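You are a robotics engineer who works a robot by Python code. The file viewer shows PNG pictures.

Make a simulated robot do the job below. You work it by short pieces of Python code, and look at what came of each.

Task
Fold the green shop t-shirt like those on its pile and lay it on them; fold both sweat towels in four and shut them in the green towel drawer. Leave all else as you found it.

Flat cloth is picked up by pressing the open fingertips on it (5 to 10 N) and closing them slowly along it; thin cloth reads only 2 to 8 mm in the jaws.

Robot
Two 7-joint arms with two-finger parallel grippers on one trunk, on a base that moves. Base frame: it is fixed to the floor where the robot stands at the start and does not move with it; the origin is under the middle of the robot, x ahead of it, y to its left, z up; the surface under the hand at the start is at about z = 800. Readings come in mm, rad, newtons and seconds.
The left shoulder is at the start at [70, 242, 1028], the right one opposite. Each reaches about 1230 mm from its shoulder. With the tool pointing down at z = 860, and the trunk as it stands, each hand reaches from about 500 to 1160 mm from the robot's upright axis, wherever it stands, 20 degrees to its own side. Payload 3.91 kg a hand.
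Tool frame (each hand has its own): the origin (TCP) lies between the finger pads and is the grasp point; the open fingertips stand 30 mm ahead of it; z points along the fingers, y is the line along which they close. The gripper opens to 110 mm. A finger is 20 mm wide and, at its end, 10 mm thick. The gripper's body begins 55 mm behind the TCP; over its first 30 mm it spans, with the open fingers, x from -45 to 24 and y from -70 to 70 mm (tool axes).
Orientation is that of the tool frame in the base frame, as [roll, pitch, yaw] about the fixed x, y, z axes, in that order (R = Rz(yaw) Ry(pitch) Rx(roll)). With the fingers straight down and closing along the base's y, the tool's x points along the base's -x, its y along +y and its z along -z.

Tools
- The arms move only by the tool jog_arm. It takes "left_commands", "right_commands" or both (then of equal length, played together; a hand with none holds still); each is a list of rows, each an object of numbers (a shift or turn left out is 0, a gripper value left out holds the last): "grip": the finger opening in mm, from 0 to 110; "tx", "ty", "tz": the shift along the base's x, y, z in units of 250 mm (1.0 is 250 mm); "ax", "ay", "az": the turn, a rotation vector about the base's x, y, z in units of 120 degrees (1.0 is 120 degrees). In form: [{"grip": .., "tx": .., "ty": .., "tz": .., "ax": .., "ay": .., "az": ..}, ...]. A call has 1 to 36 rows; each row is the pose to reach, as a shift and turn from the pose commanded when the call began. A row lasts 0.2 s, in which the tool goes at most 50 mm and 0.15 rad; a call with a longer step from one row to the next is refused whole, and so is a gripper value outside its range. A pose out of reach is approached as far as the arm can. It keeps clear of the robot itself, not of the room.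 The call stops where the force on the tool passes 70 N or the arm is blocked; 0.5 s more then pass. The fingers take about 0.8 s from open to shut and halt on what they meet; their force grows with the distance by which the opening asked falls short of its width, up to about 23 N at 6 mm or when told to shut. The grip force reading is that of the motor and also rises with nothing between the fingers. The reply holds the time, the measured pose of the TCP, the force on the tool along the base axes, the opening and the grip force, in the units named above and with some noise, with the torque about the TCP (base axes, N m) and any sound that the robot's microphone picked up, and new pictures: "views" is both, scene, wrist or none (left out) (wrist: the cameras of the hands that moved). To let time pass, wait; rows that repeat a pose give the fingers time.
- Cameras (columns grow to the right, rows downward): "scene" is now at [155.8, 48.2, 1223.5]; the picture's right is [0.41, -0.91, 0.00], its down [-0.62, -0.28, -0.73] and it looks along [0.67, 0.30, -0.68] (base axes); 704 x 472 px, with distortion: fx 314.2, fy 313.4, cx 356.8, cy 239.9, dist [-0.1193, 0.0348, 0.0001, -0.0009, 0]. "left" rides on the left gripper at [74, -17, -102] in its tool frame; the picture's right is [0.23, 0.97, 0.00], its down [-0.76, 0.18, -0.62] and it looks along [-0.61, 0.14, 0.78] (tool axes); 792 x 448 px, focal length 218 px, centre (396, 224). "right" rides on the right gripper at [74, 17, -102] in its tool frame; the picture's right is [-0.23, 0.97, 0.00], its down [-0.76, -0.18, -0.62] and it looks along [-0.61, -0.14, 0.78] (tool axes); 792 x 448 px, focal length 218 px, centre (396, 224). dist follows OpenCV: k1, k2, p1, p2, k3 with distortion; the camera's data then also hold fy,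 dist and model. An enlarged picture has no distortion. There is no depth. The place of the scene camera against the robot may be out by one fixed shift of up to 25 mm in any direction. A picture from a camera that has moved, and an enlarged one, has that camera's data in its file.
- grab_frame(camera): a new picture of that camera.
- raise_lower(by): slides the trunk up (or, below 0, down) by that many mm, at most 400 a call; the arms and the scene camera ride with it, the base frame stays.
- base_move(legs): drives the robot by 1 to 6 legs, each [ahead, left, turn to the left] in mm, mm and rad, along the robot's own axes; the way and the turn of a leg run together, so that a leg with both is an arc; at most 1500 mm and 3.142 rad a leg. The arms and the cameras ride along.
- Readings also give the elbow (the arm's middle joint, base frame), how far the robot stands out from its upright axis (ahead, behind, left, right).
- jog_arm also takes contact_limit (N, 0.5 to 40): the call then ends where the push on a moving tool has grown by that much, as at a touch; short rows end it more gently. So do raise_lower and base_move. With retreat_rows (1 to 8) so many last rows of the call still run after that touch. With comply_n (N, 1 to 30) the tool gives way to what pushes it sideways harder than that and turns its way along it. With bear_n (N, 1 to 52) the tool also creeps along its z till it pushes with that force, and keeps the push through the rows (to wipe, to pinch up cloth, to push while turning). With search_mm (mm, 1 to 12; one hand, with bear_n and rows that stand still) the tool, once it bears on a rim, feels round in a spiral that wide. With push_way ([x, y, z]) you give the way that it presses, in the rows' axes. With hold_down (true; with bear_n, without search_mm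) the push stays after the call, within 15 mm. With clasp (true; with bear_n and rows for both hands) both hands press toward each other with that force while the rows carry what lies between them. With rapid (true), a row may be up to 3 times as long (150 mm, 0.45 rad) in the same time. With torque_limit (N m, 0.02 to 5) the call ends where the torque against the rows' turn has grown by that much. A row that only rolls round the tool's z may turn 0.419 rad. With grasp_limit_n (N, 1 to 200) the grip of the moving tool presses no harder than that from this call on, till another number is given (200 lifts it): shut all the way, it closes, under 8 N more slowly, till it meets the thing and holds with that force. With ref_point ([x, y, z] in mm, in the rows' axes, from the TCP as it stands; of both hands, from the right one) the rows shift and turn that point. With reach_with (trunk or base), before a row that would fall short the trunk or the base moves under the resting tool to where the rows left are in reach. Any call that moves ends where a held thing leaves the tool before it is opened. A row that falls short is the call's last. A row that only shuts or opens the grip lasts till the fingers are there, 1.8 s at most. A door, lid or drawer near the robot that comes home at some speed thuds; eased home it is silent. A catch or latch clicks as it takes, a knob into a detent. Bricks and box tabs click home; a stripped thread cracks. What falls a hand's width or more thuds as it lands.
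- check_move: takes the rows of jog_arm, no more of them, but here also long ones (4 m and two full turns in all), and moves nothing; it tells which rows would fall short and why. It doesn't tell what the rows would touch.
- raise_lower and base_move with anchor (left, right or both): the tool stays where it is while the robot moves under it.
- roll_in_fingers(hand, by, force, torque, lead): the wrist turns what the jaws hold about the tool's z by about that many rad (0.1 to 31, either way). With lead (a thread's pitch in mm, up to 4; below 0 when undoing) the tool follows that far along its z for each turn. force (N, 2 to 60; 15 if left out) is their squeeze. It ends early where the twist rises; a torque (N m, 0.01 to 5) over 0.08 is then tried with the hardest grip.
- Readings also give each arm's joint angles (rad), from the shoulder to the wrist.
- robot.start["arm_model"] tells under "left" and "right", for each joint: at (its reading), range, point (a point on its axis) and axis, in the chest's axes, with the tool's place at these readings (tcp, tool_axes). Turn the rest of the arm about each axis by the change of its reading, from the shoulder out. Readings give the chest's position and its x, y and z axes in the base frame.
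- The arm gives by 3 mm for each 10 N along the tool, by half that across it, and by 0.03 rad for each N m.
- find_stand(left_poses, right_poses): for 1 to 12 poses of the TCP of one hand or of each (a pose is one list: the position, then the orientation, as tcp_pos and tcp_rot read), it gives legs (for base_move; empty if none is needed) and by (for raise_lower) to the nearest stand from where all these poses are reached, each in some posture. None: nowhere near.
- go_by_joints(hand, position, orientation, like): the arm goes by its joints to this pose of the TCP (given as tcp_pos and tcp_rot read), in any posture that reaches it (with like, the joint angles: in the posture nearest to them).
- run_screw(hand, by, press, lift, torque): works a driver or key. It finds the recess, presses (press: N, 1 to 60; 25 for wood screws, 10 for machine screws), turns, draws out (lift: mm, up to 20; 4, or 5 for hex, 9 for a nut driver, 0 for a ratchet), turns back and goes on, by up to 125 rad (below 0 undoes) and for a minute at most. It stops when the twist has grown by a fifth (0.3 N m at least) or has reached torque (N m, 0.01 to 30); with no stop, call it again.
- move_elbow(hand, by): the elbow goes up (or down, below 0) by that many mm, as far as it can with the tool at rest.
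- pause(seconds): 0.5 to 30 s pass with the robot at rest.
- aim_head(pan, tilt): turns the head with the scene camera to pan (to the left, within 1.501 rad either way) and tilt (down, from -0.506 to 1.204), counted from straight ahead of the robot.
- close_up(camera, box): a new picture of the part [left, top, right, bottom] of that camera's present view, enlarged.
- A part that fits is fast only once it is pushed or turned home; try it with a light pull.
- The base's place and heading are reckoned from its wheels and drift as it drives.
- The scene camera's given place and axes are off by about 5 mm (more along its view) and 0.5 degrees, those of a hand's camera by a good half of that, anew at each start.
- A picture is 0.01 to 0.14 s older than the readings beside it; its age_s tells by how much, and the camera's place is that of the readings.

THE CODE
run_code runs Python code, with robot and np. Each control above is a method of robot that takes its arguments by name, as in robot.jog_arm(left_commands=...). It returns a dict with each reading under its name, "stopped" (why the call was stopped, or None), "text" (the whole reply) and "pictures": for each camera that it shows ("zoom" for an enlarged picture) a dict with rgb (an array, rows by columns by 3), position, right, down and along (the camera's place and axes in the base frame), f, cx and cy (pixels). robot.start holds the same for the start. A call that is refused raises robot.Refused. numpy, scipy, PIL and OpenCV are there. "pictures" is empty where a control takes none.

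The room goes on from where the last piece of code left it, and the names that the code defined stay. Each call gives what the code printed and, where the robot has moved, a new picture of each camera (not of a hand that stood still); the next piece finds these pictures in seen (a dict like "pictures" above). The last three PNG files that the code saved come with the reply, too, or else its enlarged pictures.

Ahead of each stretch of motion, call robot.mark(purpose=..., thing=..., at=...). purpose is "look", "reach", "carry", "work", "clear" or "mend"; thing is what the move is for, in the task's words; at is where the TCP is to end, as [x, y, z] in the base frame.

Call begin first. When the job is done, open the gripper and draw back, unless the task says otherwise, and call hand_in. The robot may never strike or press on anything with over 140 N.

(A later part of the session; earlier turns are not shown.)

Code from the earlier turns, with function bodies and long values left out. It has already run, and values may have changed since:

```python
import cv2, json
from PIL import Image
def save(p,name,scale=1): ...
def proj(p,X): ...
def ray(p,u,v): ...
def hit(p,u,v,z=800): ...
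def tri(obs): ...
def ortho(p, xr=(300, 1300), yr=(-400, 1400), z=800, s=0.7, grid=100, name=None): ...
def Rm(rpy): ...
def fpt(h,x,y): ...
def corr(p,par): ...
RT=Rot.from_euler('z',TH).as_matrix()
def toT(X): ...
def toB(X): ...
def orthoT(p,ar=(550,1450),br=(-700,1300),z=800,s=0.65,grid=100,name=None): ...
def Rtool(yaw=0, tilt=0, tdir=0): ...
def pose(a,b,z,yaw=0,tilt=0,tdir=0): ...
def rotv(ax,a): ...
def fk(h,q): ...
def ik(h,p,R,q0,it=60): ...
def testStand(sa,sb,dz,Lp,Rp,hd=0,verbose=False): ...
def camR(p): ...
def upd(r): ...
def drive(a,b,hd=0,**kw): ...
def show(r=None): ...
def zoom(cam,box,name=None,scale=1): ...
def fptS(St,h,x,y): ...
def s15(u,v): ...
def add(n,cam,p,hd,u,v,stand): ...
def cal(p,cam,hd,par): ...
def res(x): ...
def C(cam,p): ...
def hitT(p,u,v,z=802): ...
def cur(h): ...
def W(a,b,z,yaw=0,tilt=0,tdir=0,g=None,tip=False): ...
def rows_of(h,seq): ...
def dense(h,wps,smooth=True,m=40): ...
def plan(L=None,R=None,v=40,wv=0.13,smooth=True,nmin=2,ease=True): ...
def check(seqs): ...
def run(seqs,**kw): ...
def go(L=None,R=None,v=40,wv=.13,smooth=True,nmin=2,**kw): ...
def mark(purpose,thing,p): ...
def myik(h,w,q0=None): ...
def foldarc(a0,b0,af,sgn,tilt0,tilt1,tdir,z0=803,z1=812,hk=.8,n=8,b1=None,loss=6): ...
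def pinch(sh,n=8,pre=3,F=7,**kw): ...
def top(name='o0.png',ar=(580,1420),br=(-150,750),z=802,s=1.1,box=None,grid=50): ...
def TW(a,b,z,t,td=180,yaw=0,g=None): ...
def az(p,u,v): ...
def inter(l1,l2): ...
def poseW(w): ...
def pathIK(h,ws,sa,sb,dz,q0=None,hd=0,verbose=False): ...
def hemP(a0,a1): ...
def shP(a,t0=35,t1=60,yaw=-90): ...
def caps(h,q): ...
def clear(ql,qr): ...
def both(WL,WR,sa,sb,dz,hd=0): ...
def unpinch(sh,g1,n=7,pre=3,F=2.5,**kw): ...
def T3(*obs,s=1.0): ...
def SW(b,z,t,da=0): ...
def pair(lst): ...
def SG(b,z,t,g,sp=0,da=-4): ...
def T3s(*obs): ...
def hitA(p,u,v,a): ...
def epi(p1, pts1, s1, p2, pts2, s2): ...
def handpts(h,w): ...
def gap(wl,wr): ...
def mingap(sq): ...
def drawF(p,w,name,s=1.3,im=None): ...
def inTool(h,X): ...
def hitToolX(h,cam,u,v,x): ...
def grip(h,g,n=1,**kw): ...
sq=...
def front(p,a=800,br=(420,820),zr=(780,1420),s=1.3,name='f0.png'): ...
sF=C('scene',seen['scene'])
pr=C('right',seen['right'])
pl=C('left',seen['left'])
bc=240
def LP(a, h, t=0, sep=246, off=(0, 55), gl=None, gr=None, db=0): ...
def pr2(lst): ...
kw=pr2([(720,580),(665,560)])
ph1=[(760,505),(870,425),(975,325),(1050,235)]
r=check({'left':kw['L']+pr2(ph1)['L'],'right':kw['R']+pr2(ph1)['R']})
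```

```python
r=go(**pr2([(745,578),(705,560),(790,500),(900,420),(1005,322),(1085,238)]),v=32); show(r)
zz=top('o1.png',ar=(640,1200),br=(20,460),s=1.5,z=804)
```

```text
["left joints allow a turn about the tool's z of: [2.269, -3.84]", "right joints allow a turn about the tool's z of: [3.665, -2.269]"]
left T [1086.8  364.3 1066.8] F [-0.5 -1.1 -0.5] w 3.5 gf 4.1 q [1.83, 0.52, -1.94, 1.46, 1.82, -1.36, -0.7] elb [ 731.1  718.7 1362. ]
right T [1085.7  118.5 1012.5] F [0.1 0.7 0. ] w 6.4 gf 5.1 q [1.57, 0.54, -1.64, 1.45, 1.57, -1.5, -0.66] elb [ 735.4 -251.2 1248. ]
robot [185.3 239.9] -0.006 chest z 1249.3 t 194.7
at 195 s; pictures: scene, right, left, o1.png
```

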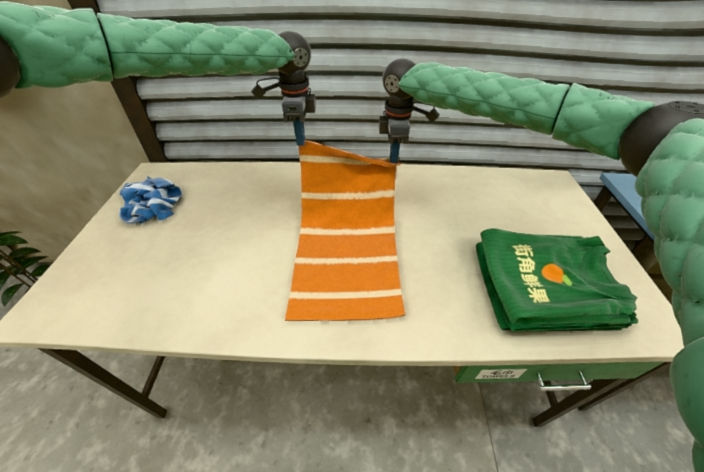

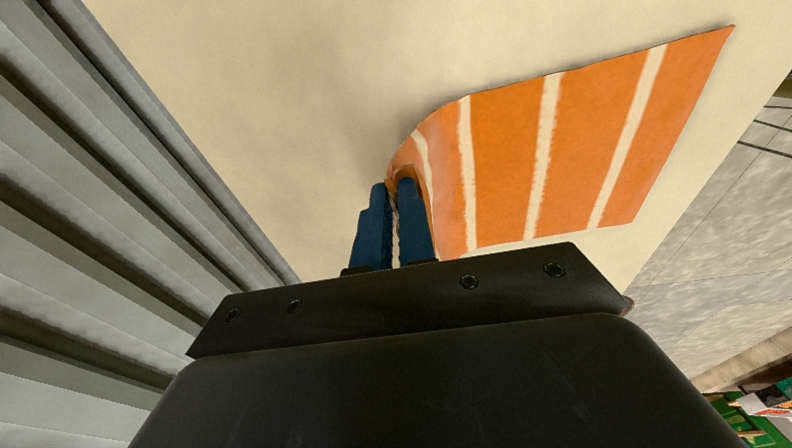

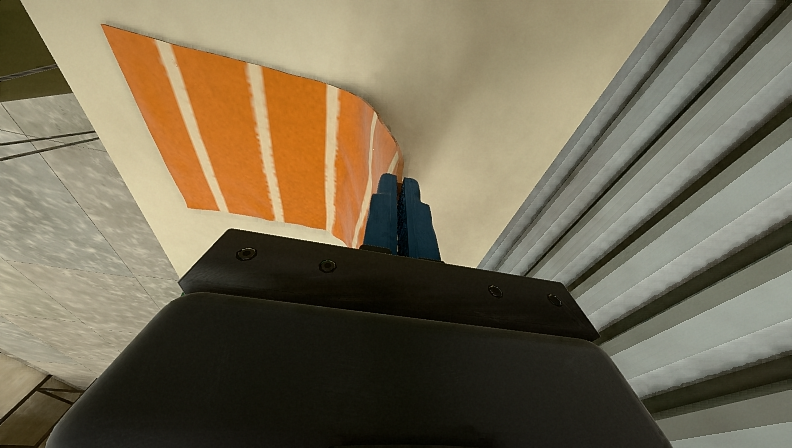

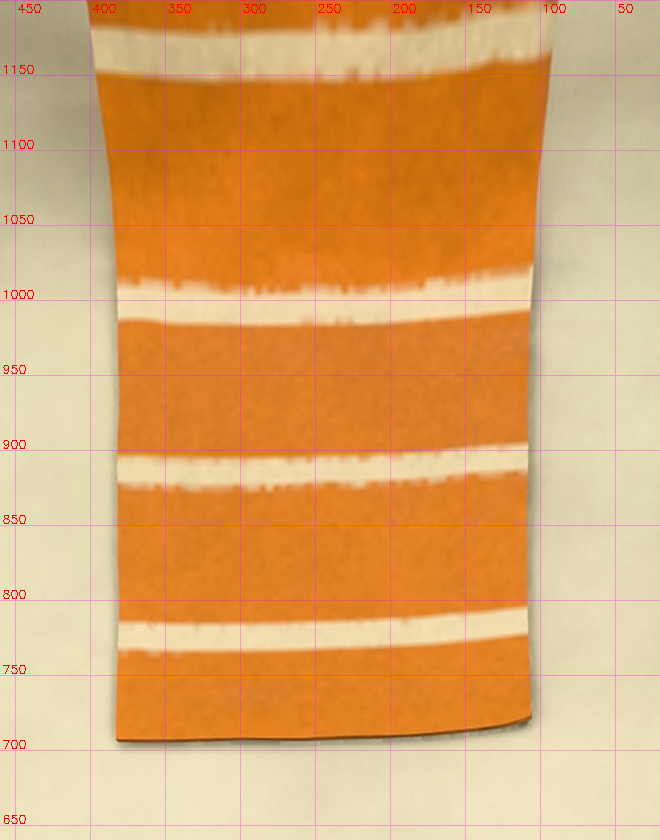

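```python
bc=246
ph2=[(1000,250,8,247,(-3,54)),(885,203,25,248,(-18,50)),(800,128,42,248,(-35,42)),(748,62,56,248,(-50,32))]
kw=pr2(ph2); sq=plan(**kw,v=28); r=check(sq); print(mingap(sq))
mark('work','orange sweat towel: fold in half',LP(722,32,60)[0])
r=run(sq); show(r)
zz=top('o1.png',ar=(640,1100),br=(20,460),s=1.5,z=808)
```

```text
every row is in reach
156
["left joints allow a turn about the tool's z of: [3.84, -4.363]", "right joints allow a turn about the tool's z of: [3.316, -2.793]"]
left T [721.9 370.5 880.2] F [-0.1 -1.1 -0.3] w 3.5 gf 4.2 q [1.45, 0.73, -2.2, 2.48, 0.01, -1.63, 0.46] elb [ 674.4  819.9 1178. ]
right T [797.9 122.2 860.6] F [0.4 0.5 0.3] w 6.4 gf 5.2 q [1.42, 0.75, -1.8, 2.1, 1.29, -1.35, -0.18] elb [ 665.6 -347.4 1178. ]
robot [185.3 239.9] -0.006 chest z 1248.6 t 199.4
at 199 s; pictures: scene, right, left, o1.png
```

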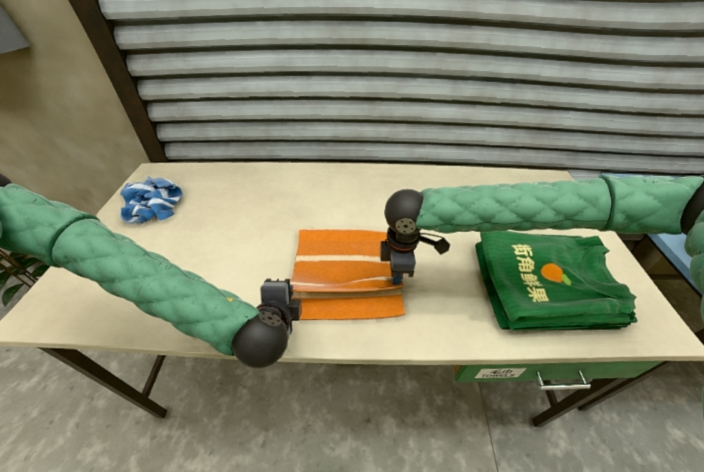

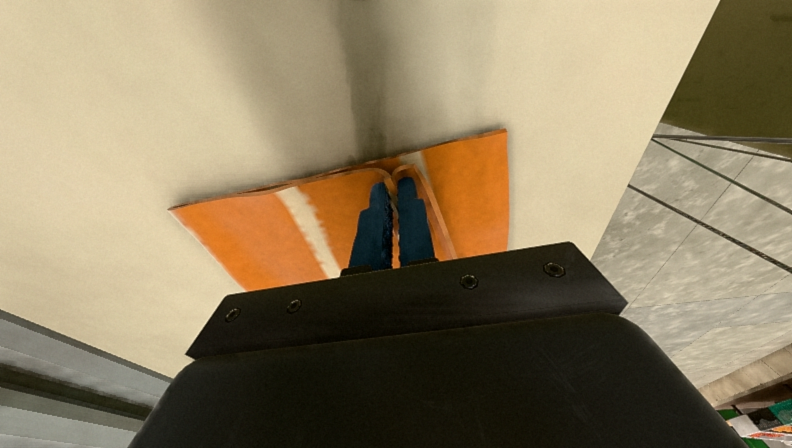

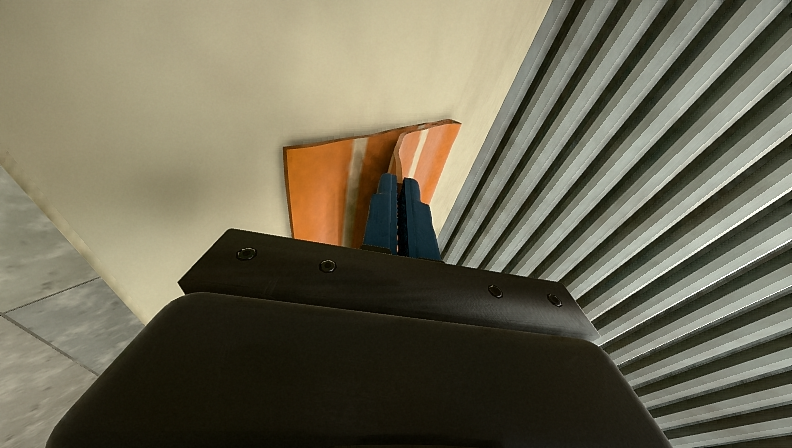

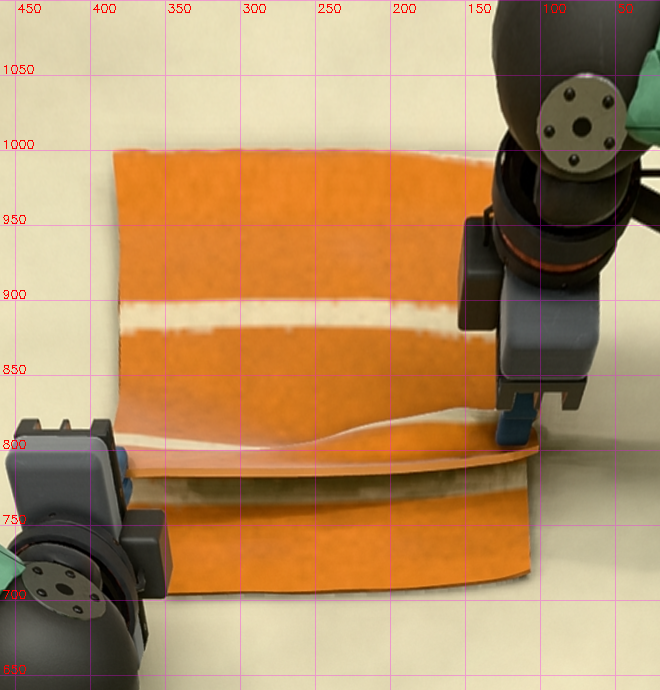

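```python
sq=plan(L=[TW(732,370,842,53,0,-90),TW(719,370,824,50,0,-90)],R=[TW(793,122,818,0,0,90),TW(790,122,810,0,0,90)],v=14); r=check(sq)
r=run(sq); show(r)
mark('clear','orange sweat towel',TW(700,380,900,20,0,-90))
r=unpinch({'right':(-22,0)},54,pre=2,F=2.5)
sq=plan(L=[TW(717,370,824,50,0,-90,g=18),TW(700,371,830,42,0,-90,g=22),TW(692,376,855,28,0,-90,g=26),TW(720,400,920,10,0,-90,g=40)],R=[TW(768,122,809,0,0,90),TW(768,122,825,0,0,90),TW(768,115,860,0,0,90),TW(760,95,920,0,0,90)],v=16,nmin=10); r=check(sq)
r=run(sq); show(r)
zz=top('o1.png',ar=(640,1100),br=(20,460),s=1.5,z=808); save(zz,'z0.png',1.2)
```

```text
every row is in reach
["left joints allow a turn about the tool's z of: [3.84, -4.363]", "right joints allow a turn about the tool's z of: [3.316, -2.793]"]
left T [696.3 369.7 842.1] F [ 0.3 -1.5  0. ] w 3.5 gf 4.1 q [1.4, 0.72, -2.22, 2.46, 0.05, -1.61, 0.48] elb [ 673.8  814.9 1154. ]
right T [790.  122.1 840. ] F [0.2 0.6 1.4] w 6.4 gf 5.7 q [1.39, 0.75, -1.81, 2.1, 1.25, -1.33, -0.17] elb [ 664.  -345.9 1166. ]
robot [185.3 239.9] -0.006 chest z 1249.0 t 201.0
["right joints allow a turn about the tool's z of: [3.316, -2.967]"]
every row is in reach
["left joints allow a turn about the tool's z of: [3.142, -3.142]", "right joints allow a turn about the tool's z of: [3.142, -2.793]"]
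left T [714.7 400.5 949.7] F [-0.2 -0.2  0. ] w 38.4 gf 0.1 q [1.71, 0.88, -2.01, 2.42, 1.19, -1.28, 0.03] elb [ 625.7  877.6 1288. ]
right T [759.7  94.8 950.1] F [ 0.1 -0.1 -0.3] w 53.8 gf 0.1 q [1.51, 0.86, -1.73, 2.26, 1.39, -1.43, -0.16] elb [ 634.1 -386.7 1220. ]
robot [185.3 239.9] -0.006 chest z 1249.6 t 206.3
at 206 s; pictures: scene, right, left, o1.png, z0.png
```

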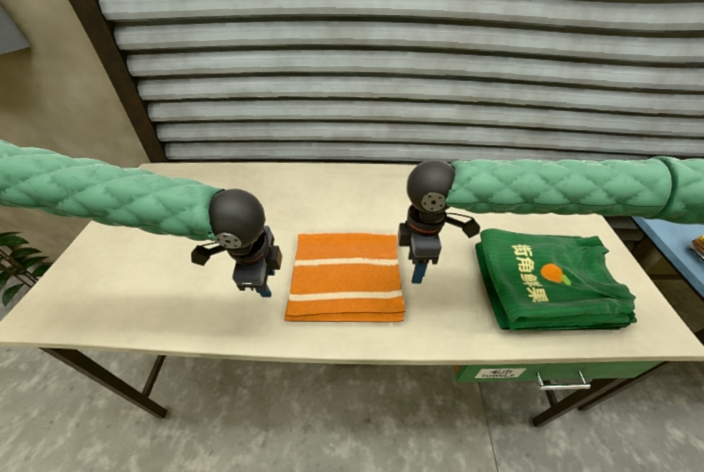

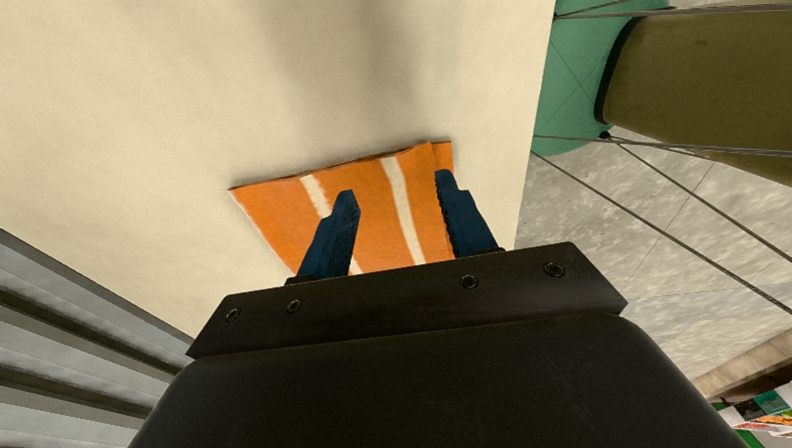

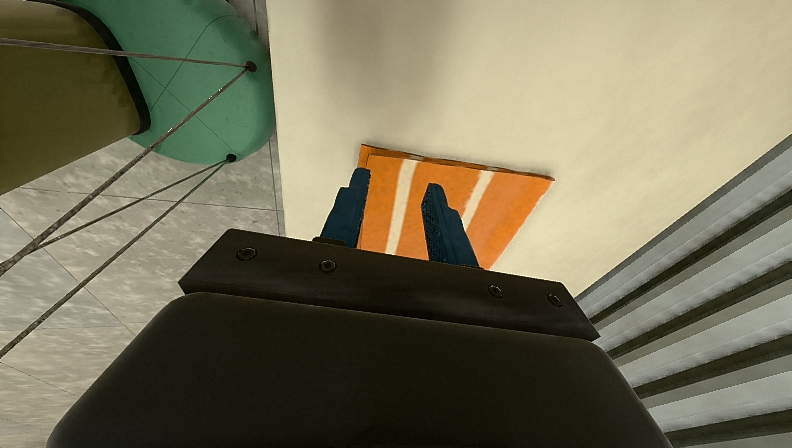

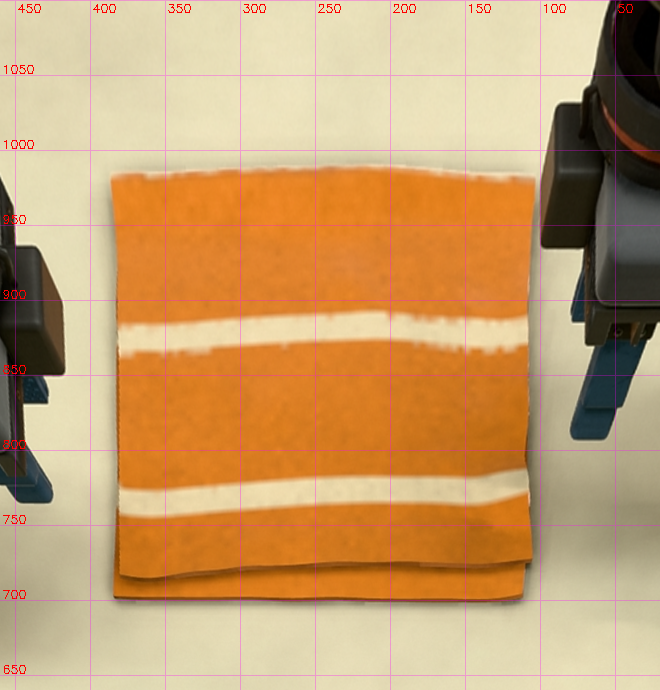

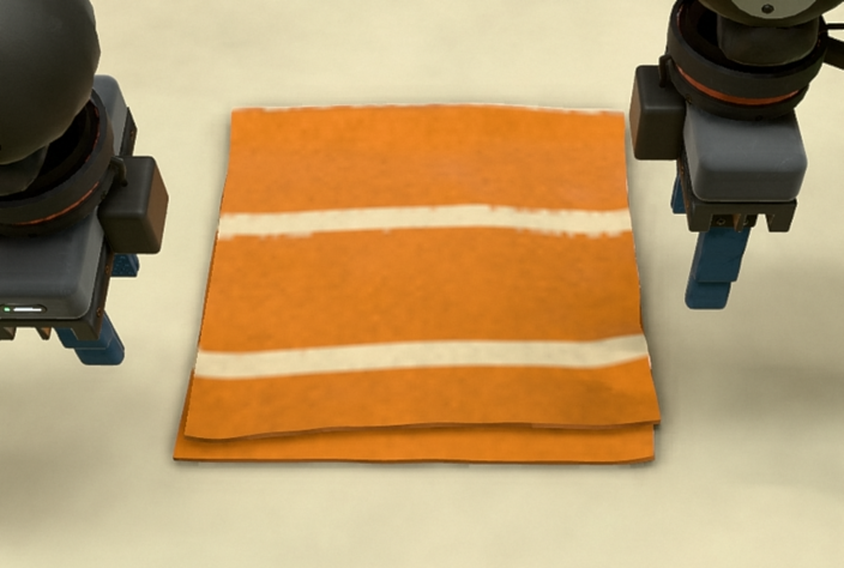

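```python
za=C('scene',zoom('scene',[440,350,690,410],'z0.png',1.5))
def HW(a,b=-267,z=710.7,tilt=52,g=None,yaw=90):  # bar 12 mm ahead of the TCP
    R=Rtool(yaw,tilt,0); return (np.array([a,b,z])-12*(R.as_matrix()[:,2]@RT),R,g)
pull=[HW(560,z=740),HW(583),HW(480),HW(380),HW(280),HW(220)]
Lw=[TW(945,245,806,0),TW(945,245,1000,0),TW(555,-150,900,0),TW(555,-250,720,15,90),TW(555,-400,690,35,90)]
Rw=[TW(745,245,806,0),TW(745,245,1000,0),TW(355,-150,900,0),TW(355,-250,720,15,90),TW(355,-400,690,35,90)]
for st in [(185,240,220,0),(185,240,220,-.45),(120,220,220,-.45),(100,200,220,-.6),(50,150,220,-.45),(100,200,120,-.6)]:
    print(st,pathIK('right',pull,*st[:3],hd=st[3],q0=np.array([1.0,.9,-1.4,2.2,1.2,-1.3,0.])),both(Lw,Rw,*st))
```

```text
(185, 240, 220, 0) [0, 0, 0, 0, 0, 0] [(0, 0, 49), (0, 0, 49), (0, 170, 55), (59, 0, 63), (252, 0, 190)]
(185, 240, 220, -0.45) [0, 0, 0, 0, 0, 0] [(0, 0, 49), (0, 0, 49), (0, 112, -6), (0, 0, 49), (81, 0, 92)]
(120, 220, 220, -0.45) [0, 0, 0, 0, 0, 0] [(0, 0, 48), (0, 0, 49), (0, 74, -12), (0, 0, 49), (58, 0, 75)]
(100, 200, 220, -0.6) [0, 0, 0, 0, 0, 0] [(0, 0, 48), (0, 0, 49), (0, 35, 16), (0, 0, 49), (0, 0, 48)]
(50, 150, 220, -0.45) [0, 0, 0, 0, 0, 0] [(0, 0, 49), (0, 0, 49), (0, 35, 14), (0, 0, 49), (0, 0, 49)]
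(100, 200, 120, -0.6) [0, 0, 0, 0, 14, 24] [(0, 0, 48), (0, 0, 49), (0, 52, 0), (0, 0, 49), (0, 0, 49)]
at 206 s; pictures: z0.png
```

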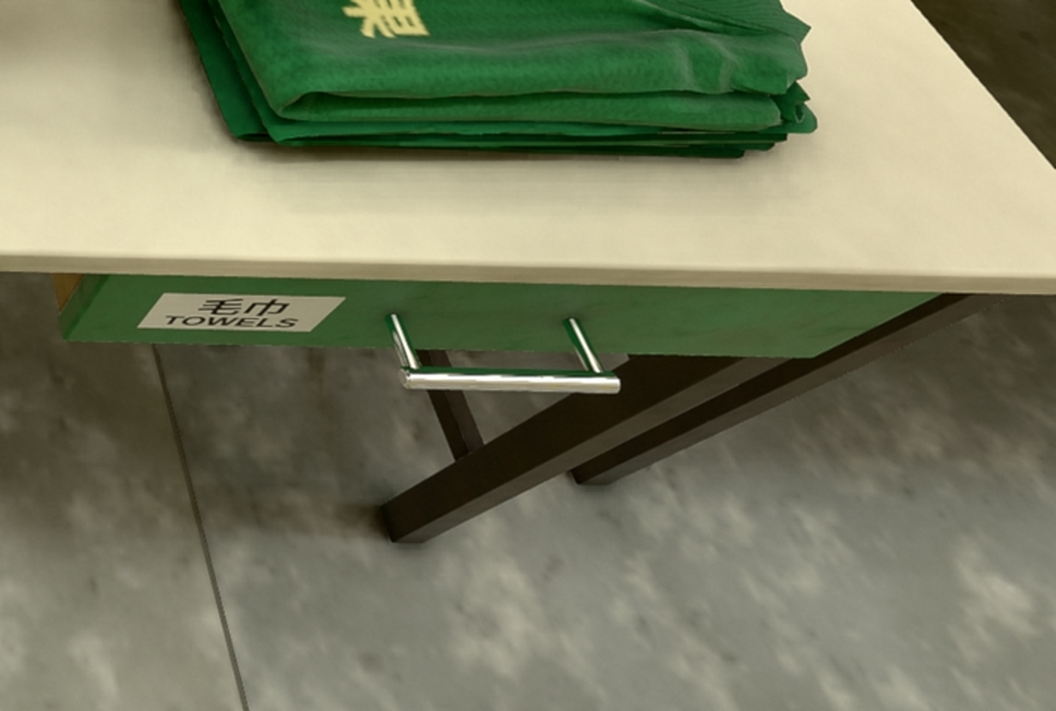

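```python
hl=hitT(za,404/1.5,378/1.5,710.7); hr=hitT(za,619/1.5,385/1.5,710.7); print(hl,hr,hitT(za,30/1.5,257/1.5,800),hitT(za,1040/1.5,277/1.5,800))
hc=(hl+hr)/2
sq=plan(R=[TW(640,-60,930,15,0,90,g=44),TW(555,-220,830,42,0,90,g=40),HW(hc[0]-45,hc[1],745,g=40)],v=40); r=check(sq)
mark('reach','green towel drawer, handle',HW(hc[0],hc[1]))
r=run(sq); show(r)
zb=C('right',zoom('right',[250,40,560,260],'z1.png',1.3))
```

```text
[ 571.5 -212.1  710.7] [ 567.5 -339.6  710.7] [607.6  24.9 800. ] [ 596.1 -541.1  800. ]
right hand would fall short: row 5, 6, 7, 8, 9, 10, 11, 12, 13, 14, 15, 16 (row 5: joint 4 at its end (1 is at the shoulder); short by 17.0 mm and 0.017 rad; another posture of the arm reaches the last pose; with reach_with the robot looks for a place from which the rows are in reach)
['right hand out of reach, approached as far as the arm can: row 5 (row 5: joint 4 at its end (1 is at the shoulder); short by 17.0 mm and 0.017 rad)', "right joints allow a turn about the tool's z of: [3.142, -2.793]"]
left T [714.8 398.7 949.5] F [-0.3 -0.1  0. ] w 38.4 gf 0.1 q [1.71, 0.88, -2.01, 2.42, 1.19, -1.28, 0.03] elb [ 626.6  877.3 1287. ]
right T [670.6 -11.4 957.9] F [-0.1 -0.3  0.2] w 45.8 gf 0.0 q [1.51, 1.17, -1.79, 2.53, 1.14, -1.4, -0.18] elb [ 494.7 -486.8 1226. ]
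robot [185.3 239.9] -0.006 chest z 1249.3 t 208.1
at 208 s; pictures: scene, right, z1.png
```

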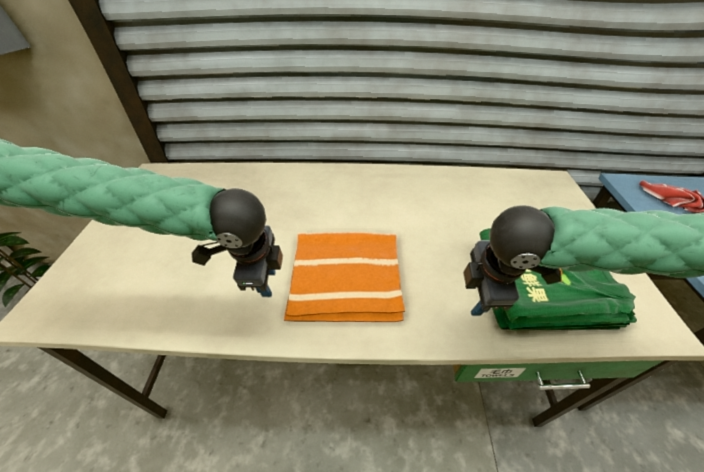

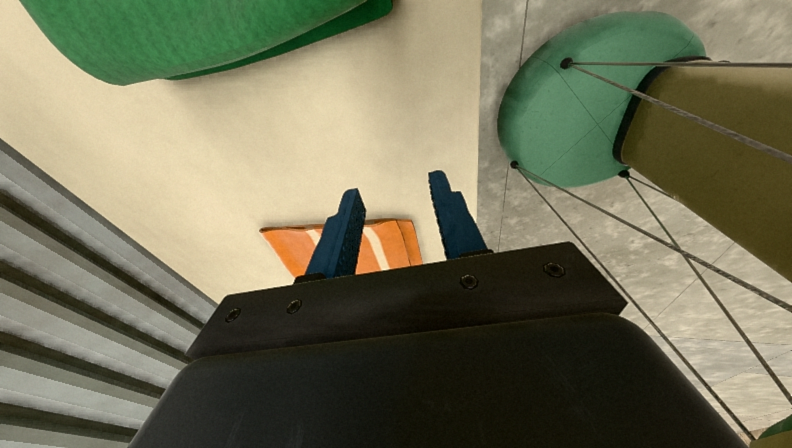

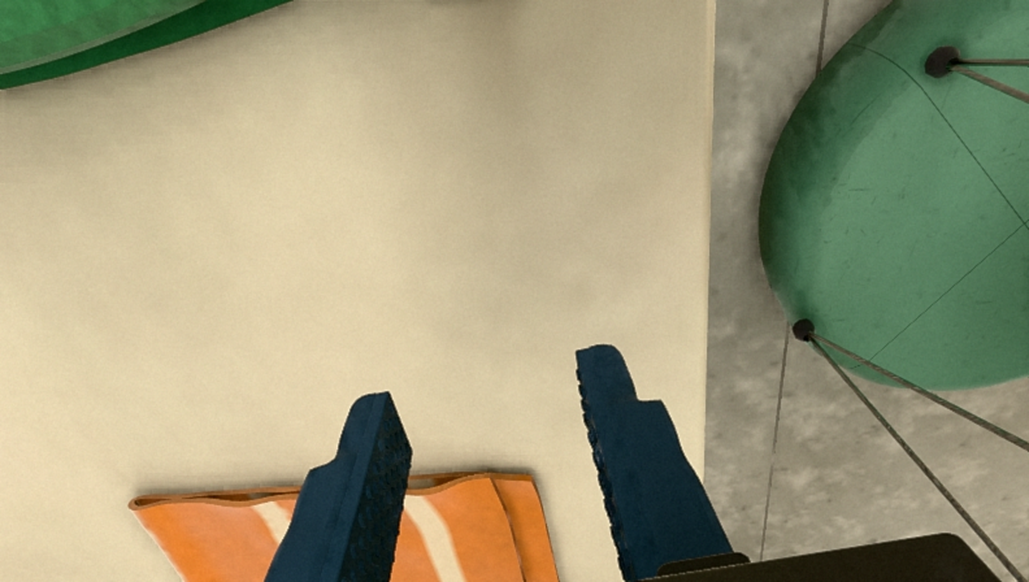

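```python
def ok(sq):
    n=len(next(iter(sq.values()))); step=int(np.ceil(n/36))
    s2={h:(s[::-1][::step][::-1]) for h,s in sq.items()}
    t=robot.check_move(**{h+'_commands':rows_of(h,s) for h,s in s2.items()})['text']
    if 'every row is in reach' in t: return True
    print('NOT RUN:',t); return False
def do(sq,**kw):
    if not ok(sq): raise RuntimeError('out of reach')
    return run(sq,**kw)
sq=plan(R=[TW(690,-190,935,8,0,90,g=42),TW(600,-280,880,20,0,90),TW(555,-278,785,42,0,90),HW(hc[0]-35,hc[1],738,g=40)],v=40)
r=do(sq); show(r)
zb=C('right',zoom('right',[250,40,560,260],'z1.png',1.3))
```

```text
["right joints allow a turn about the tool's z of: [2.443, -3.491]"]
left T [714.1 398.6 949.9] F [-0.  -0.1 -0.3] w 38.4 gf 0.1 q [1.72, 0.88, -2.02, 2.41, 1.2, -1.28, 0.02] elb [ 626.6  877.3 1289. ]
right T [ 523.3 -276.1  745.3] F [0.3 0.1 0. ] w 39.7 gf 0.1 q [1.36, 1.78, -2.53, 2.32, -0.81, -0.7, 0.47] elb [ 156.8 -534.7 1237. ]
robot [185.2 239.9] -0.006 chest z 1247.7 t 211.6
at 212 s; pictures: scene, right, z1.png
```

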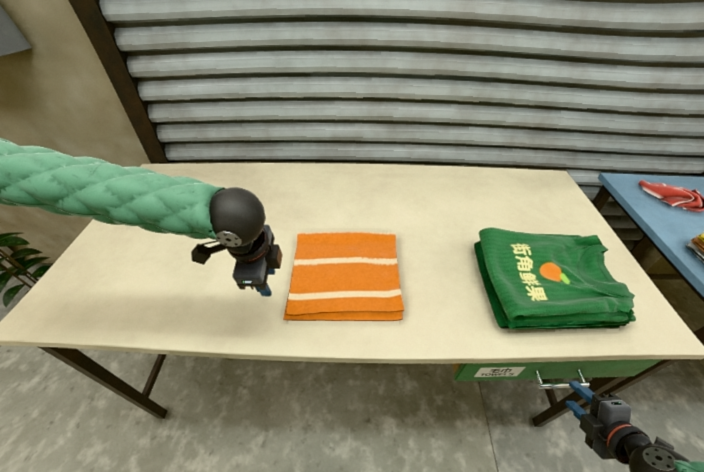

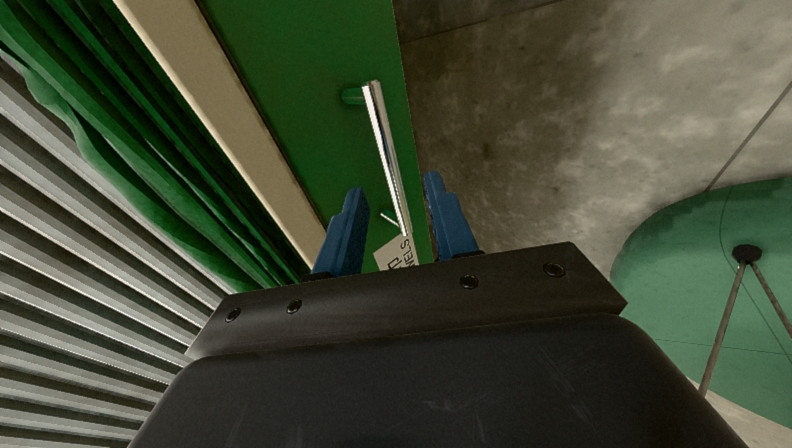

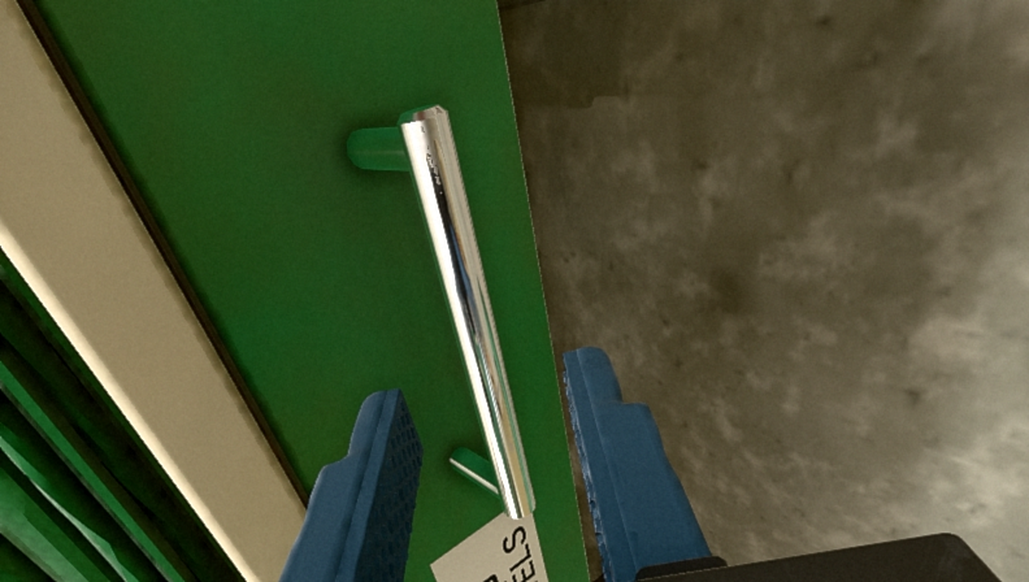

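```python
A=T3s((za,619,385,1.5),(zb,422,113,1.3)); Bq=T3s((za,404,378,1.5),(zb,519,512,1.3)); print(A,Bq)
print('feet',T3s((za,572,321,1.5),(zb,352,150,1.3)),T3s((za,393,317,1.5),(zb,455,455,1.3)))
hc=(A[0]+Bq[0])/2; print(hc)
pw=[HW(hc[0]-d,hc[1]+.018*d,hc[2]) for d in (0,100,200,300,380)]
r=check({'right':pw})
q=None
for w in pw:
    q,e=myik('right',w,q); print(q.round(2),round(e))
```

```text
(array([ 566.8, -338.4,  711.6]), [0.5, 0.5]) (array([ 571. , -211.3,  712.1]), [0.1, 0.1])
feet (array([ 604.4, -331.2,  712.6]), [1.1, 1.1]) (array([ 607.5, -221.2,  711.5]), [0.9, 0.9])
[ 568.9  -274.85  711.85]
every row is in reach
[ 1.35  1.63 -2.52  2.25 -0.76 -0.79  0.53] 0
[ 1.16  1.71 -2.53  2.3  -0.99 -0.85  0.64] 0
[ 0.92  1.72 -2.53  2.31 -1.22 -1.01  0.77] 0
[ 0.65  1.64 -2.53  2.27 -1.38 -1.25  0.86] 0
[ 0.44  1.54 -2.52  2.21 -1.45 -1.47  0.9 ] 0
at 212 s; pictures: scene
```

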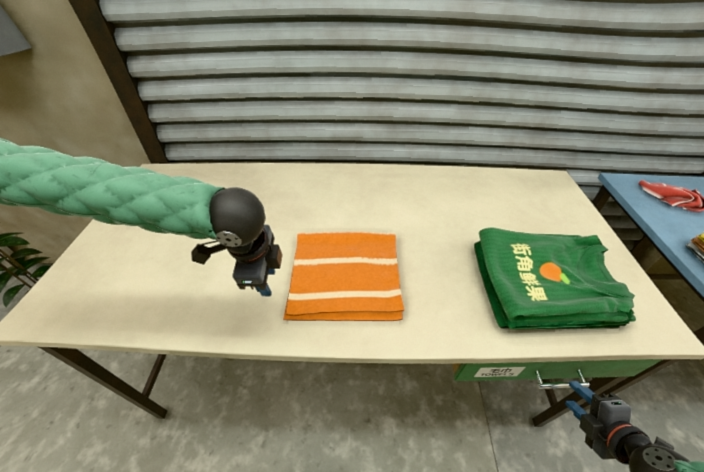

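```python
r=do(plan(R=[HW(hc[0],hc[1],hc[2],g=30)],v=20))
r=grip('right',0,n=2); show(r)
mark('work','green towel drawer: pull open',HW(hc[0]-220,hc[1]+4,hc[2]))
r=run(plan(R=[HW(hc[0]-220,hc[1]+5,hc[2])],v=20),comply_n=6); show(r)
```

```text
["right joints allow a turn about the tool's z of: [2.443, -3.491]"]
["right joints allow a turn about the tool's z of: [2.443, -3.491]"]
left T [714.4 398.6 950. ] F [-0.1 -0.2 -0.1] w 38.4 gf 0.0 q [1.72, 0.88, -2.02, 2.41, 1.2, -1.28, 0.02] elb [ 625.7  877.6 1289. ]
right T [ 560.4 -274.8  718.7] F [-1.4 -0.8  0. ] w 11.8 gf 23.1 q [1.2, 1.62, -2.39, 2.25, -0.79, -0.79, 0.58] elb [ 238.2 -543.  1226. ]
robot [185.3 239.9] -0.006 chest z 1248.8 t 214.0
["right joints allow a turn about the tool's z of: [2.094, -3.665]"]
left T [714.6 398.7 949.9] F [-0.2 -0.3  0.1] w 38.4 gf 0.0 q [1.72, 0.88, -2.02, 2.41, 1.2, -1.28, 0.02] elb [ 625.7  877.6 1289. ]
right T [ 344.3 -270.5  718.9] F [10.7 -5.3  0.1] w 11.8 gf 23.0 q [0.93, 1.71, -2.58, 2.3, -1.28, -1.06, 0.81] elb [ 189.8 -540.  1257. ]
robot [185.3 239.9] -0.006 chest z 1249.0 t 217.2
at 217 s; pictures: scene, right
```

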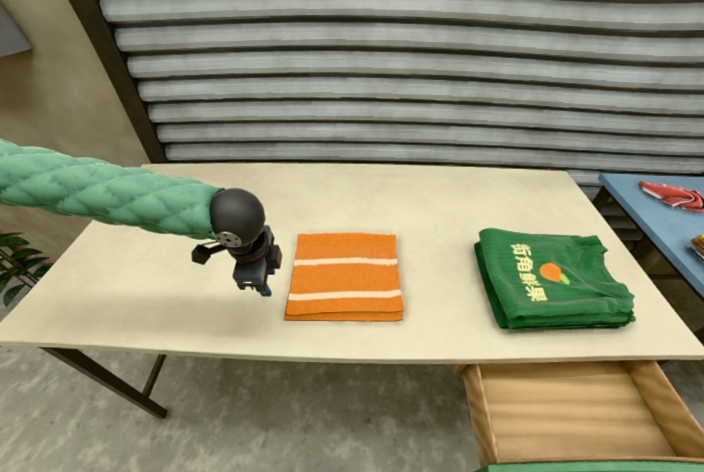

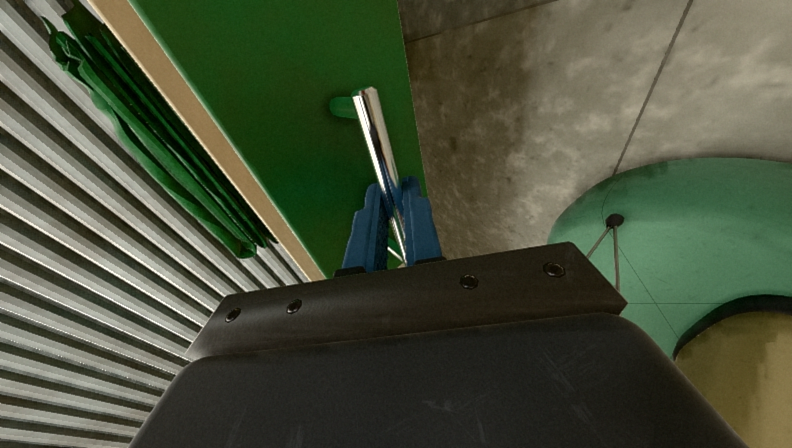

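```python
p,R,g=cur('right')
mark('work','green towel drawer: pull open',p+np.array([-150,-2,0]))
r=run(plan(R=[(p+np.array([-150,-2,0]),R,None)],v=10),contact_limit=9); show(r)
r=upd(robot.aim_head(pan=-0.75,tilt=1.1)); show(r)
```

```text
STOPPED: stopped in row 9 (right hand): the force on the tool changed by as much as was asked; the commanded pose now lies on the row's line, as far along as the tool got
["right joints allow a turn about the tool's z of: [2.094, -3.84]", "stopped in row 9 (right hand): the force on the tool changed by as much as was asked; the commanded pose now lies on the row's line, as far along as the tool got"]
STOPPED stopped in row 9 (right hand): the force on the tool changed by as much as was asked; the commanded pose now lies on the row's line, as far along as the tool got
left T [714.1 398.2 950. ] F [-0.1 -0.4 -0.1] w 38.4 gf 0.1 q [1.72, 0.88, -2.02, 2.41, 1.2, -1.27, 0.02] elb [ 627.3  876.  1290. ]
right T [ 280.2 -269.2  719.1] F [-7.5  3.1  0. ] w 11.8 gf 23.1 q [0.56, 1.64, -2.4, 2.27, -1.36, -1.24, 0.88] elb [ 222.7 -542.2 1243. ]
robot [185.1 239.8] -0.006 chest z 1249.1 t 220.6
left T [714.4 398.8 950. ] F [-0.1 -0.3  0. ] w 38.4 gf 0.1 q [1.72, 0.88, -2.02, 2.41, 1.2, -1.27, 0.02] elb [ 627.3  876.  1290. ]
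right T [ 280.3 -269.2  719.1] F [-8.4  3.6  0. ] w 11.8 gf 23.4 q [0.56, 1.64, -2.4, 2.27, -1.36, -1.24, 0.88] elb [ 223.7 -542.5 1244. ]
robot [185.3 239.9] -0.006 chest z 1249.1 t 222.1
at 222 s; pictures: scene, right
```

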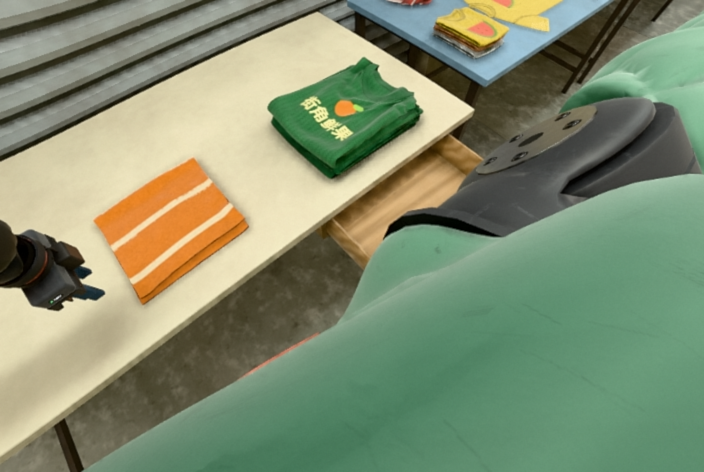

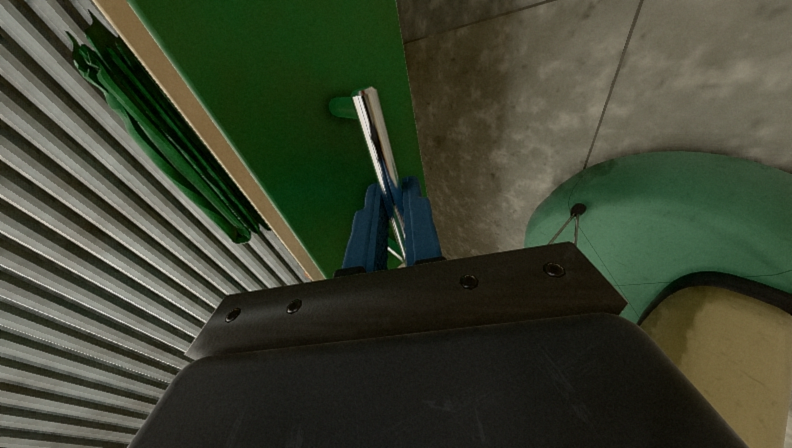

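```python
p,R,g=cur('right')
mark('work','green towel drawer: pull open',p+np.array([-90,2,0]))
r=run(plan(R=[(p+np.array([-90,2.3,0]),R,None)],v=5,ease=False),contact_limit=28); show(r)
```

```text
STOPPED: stopped in row 18 (right hand): the force on the tool changed by as much as was asked; the commanded pose now lies on the row's line, as far along as the tool got
["right joints allow a turn about the tool's z of: [2.094, -3.84]", "stopped in row 18 (right hand): the force on the tool changed by as much as was asked; the commanded pose now lies on the row's line, as far along as the tool got"]
STOPPED stopped in row 18 (right hand): the force on the tool changed by as much as was asked; the commanded pose now lies on the row's line, as far along as the tool got
left T [713.2 398.2 950.4] F [ 0.1 -0.3 -0.1] w 38.4 gf 0.0 q [1.72, 0.87, -2.02, 2.41, 1.19, -1.27, 0.02] elb [ 628.2  875.7 1291. ]
right T [ 217.4 -268.   721.2] F [-0.2  1.4  5.6] w 11.8 gf 22.7 q [0.36, 1.57, -2.36, 2.22, -1.44, -1.4, 0.91] elb [ 236.3 -542.4 1216. ]
robot [184.9 239.9] -0.006 chest z 1251.3 t 226.1
at 226 s; pictures: scene, right
```

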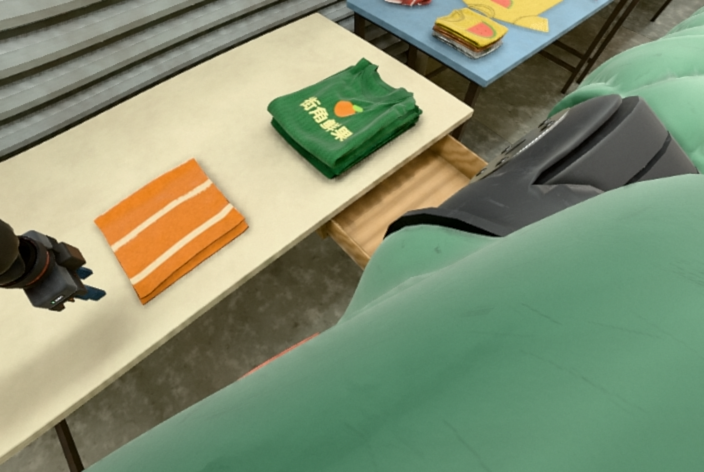

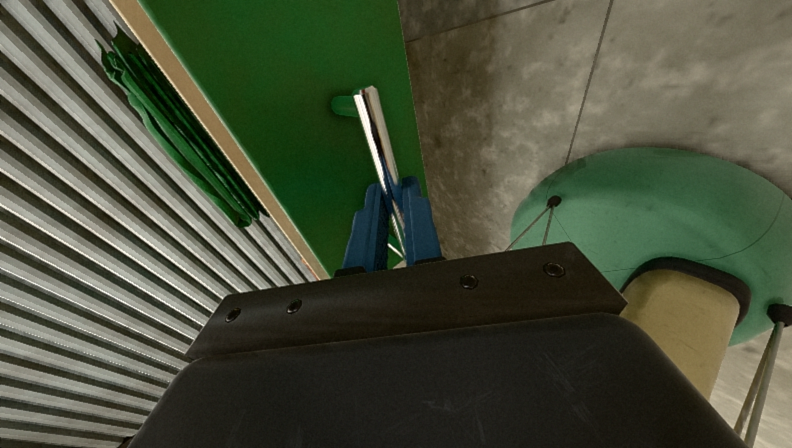

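```python
p,R,g=cur('right'); zt=R.as_matrix()[:,2]@RT
mark('clear','green towel drawer, handle',p-50*zt)
r=do({'right':[(p,R,22),(p-3*zt,R,32),(p-18*zt,R,34),(p-40*zt+[0,-8,4],R,36)]})
bm=244.5
Rw=[TW(215,-400,850,35,0,75,g=50),TW(450,-430,930,12,0,50,g=60),TW(690,-200,960,0,0,25,g=64),TW(740,120,930,0,0,5),TW(747,bm,850,0,0,0,g=64)]
Lw=[TW(740,400,925,8,0,-85),TW(800,390,930,5,0,-65,g=50),TW(880,350,930,0,0,-40,g=64),TW(935,290,910,0,0,-12),TW(950,bm,850,0,0,0,g=64)]
sq=plan(L=Lw,R=Rw,v=44,wv=.14); print(len(sq['left']),mingap(sq),ok(sq))
```

```text
["right joints allow a turn about the tool's z of: [2.094, -3.84]"]
NOT RUN: right hand would fall short: row 18, 19, 20, 21, 22, 23, 24, 25, 26, 27, 28, 29, 30, 31, 32 (row 18: joint 2, 7 at its end (1 is at the shoulder); short by 12.0 mm and 0.017 rad; another posture of the arm reaches the last pose; with reach_with the robot looks for a place from which the rows are in reach)
32 48 False
at 230 s; pictures: scene, right
```

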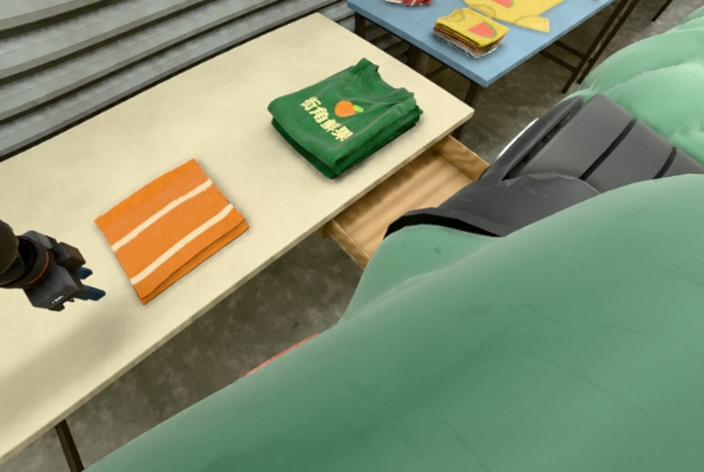

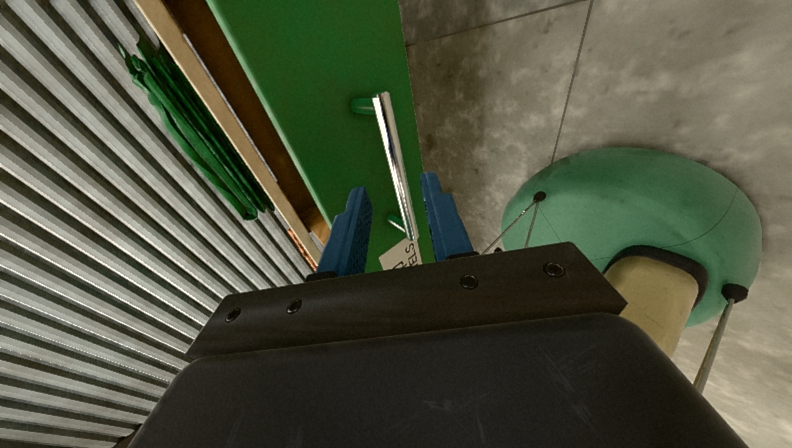

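```python
mark('reach','orange sweat towel, middle line',TW(950,bm,808,0))
sq=plan(L=[TW(830,370,935,4,0,-50,g=56),TW(950,bm+10,930,0,0,0,g=64)],R=[TW(205,-380,850,35,0,80,g=50),TW(300,-470,980,15,0,60,g=64)],v=44,wv=.14)
r=do(sq); show(r)
wr=TW(730,170,990,0,0,0); q,e=myik('right',wr,np.array([1.55,.75,-1.75,2.25,1.4,-1.4,1.4])); print(q.round(2),e)
r=upd(robot.go_by_joints(hand='right',position=[float(x) for x in toB(wr[0])],orientation=[float(x) for x in wr[1].as_euler('xyz')],like=[float(x) for x in q])); show(r)
r=upd(robot.aim_head(pan=0,tilt=0.9))
r=do(plan(L=[TW(950,bm,850,0)],R=[TW(745,bm-10,900,0),TW(747,bm,850,0)],v=36)); show(r)
```

```text
["left joints allow a turn about the tool's z of: [4.189, -1.745]", "right joints allow a turn about the tool's z of: [0.524, -6.283]"]
left T [951.  257.  959.7] F [-0.2 -0.2  0.1] w 63.0 gf 0.0 q [1.63, 0.49, -1.83, 1.74, 1.58, -1.34, 1.24] elb [ 749.3  706.6 1272. ]
right T [ 292.4 -470.2 1008.3] F [-0.  -0.1 -0.4] w 63.7 gf 0.1 q [-0.33, 2.54, -1.57, 2.36, -1.82, -0.62, 2.39] elb [ 391. -339. 1653.]
robot [185.3 239.9] -0.006 chest z 1251.5 t 233.5
[ 1.6   0.69 -1.7   2.26  1.52 -1.48  1.57] 0.0202710050965745
left T [951.1 257.  959.4] F [-0.1 -0.1 -0.1] w 63.0 gf 0.1 q [1.63, 0.49, -1.83, 1.74, 1.57, -1.34, 1.25] elb [ 749.9  705.3 1273. ]
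right T [ 730.3  169.8 1019.2] F [ 0.1 -0.1  0. ] w 63.7 gf 0.0 q [1.57, 0.71, -1.66, 2.3, 1.51, -1.5, 1.58] elb [ 686.3 -328.9 1250. ]
robot [185.3 239.9] -0.006 chest z 1251.1 t 242.7
Traceback (most recent call last):
  File "code84", line 8, in <module>
    r=do(plan(L=[TW(950,bm,850,0)],R=[TW(745,bm-10,900,0),TW(747,bm,850,0)],v=36)); show(r)
         ~~~~^^^^^^^^^^^^^^^^^^^^^^^^^^^^^^^^^^^^^^^^^^^^^^^^^^^^^^^^^^^^^^^^^^^^
  File "code15", line 34, in plan
    c=np.maximum(c,np.maximum(np.linalg.norm(np.diff(pos,axis=0),axis=1)/v,(Rs[1:]*Rs[:-1].inv()).magnitude()/wv))
ValueError: operands could not be broadcast together with shapes (40,) (80,)
at 244 s; pictures: scene, right, left
```

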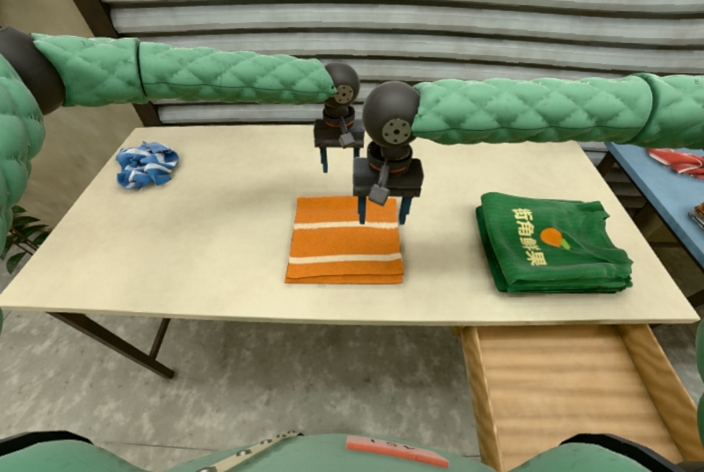

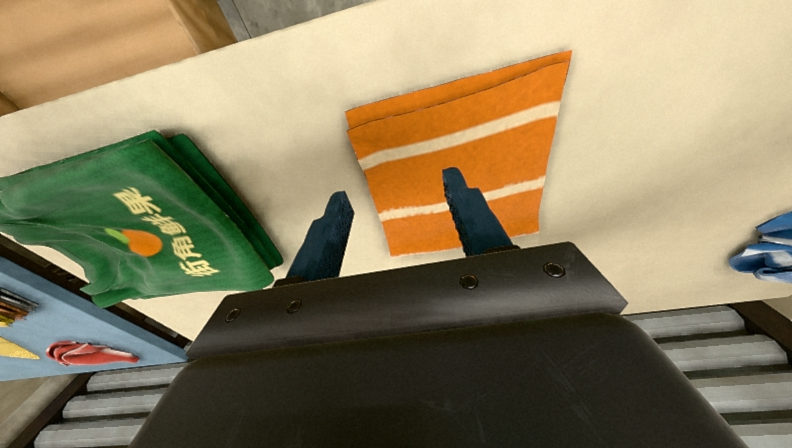

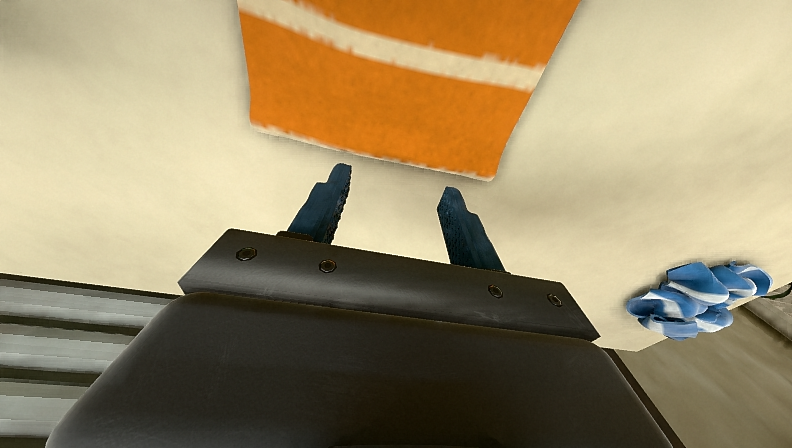

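```python
pr=C('right',seen['right']); pl=C('left',seen['left']); sF=C('scene',seen['scene'])
print('near corners',hitT(pr,346,111,803),hitT(pr,571,51,803),'top',hitT(pr,347,129,807),hitT(pr,567,60,807))
print('far corners',hitT(pl,251,125,810),hitT(pl,492,180,810),hitT(pr,390,255,810),hitT(pr,538,232,810))
print('edges at stripe',hitT(pl,239,5,807),hitT(pl,538,77,807))
za=C('scene',zoom('scene',[440,300,704,472],'z0.png',1.4)); zb=C('right',zoom('right',[0,0,260,130],'z1.png',1.2))
```

```text
near corners [701.7 110.5 803. ] [704.8 383.9 803. ] top [722.2 104.4 807. ] [712.  378.9 807. ]
far corners [975.7 100.8 810. ] [977.9 389.2 810. ] [973.4  99.1 810. ] [981.1 386.2 810. ]
edges at stripe [879.  106.7 807. ] [867.8 380.2 807. ]
at 244 s; pictures: z0.png, z1.png
```

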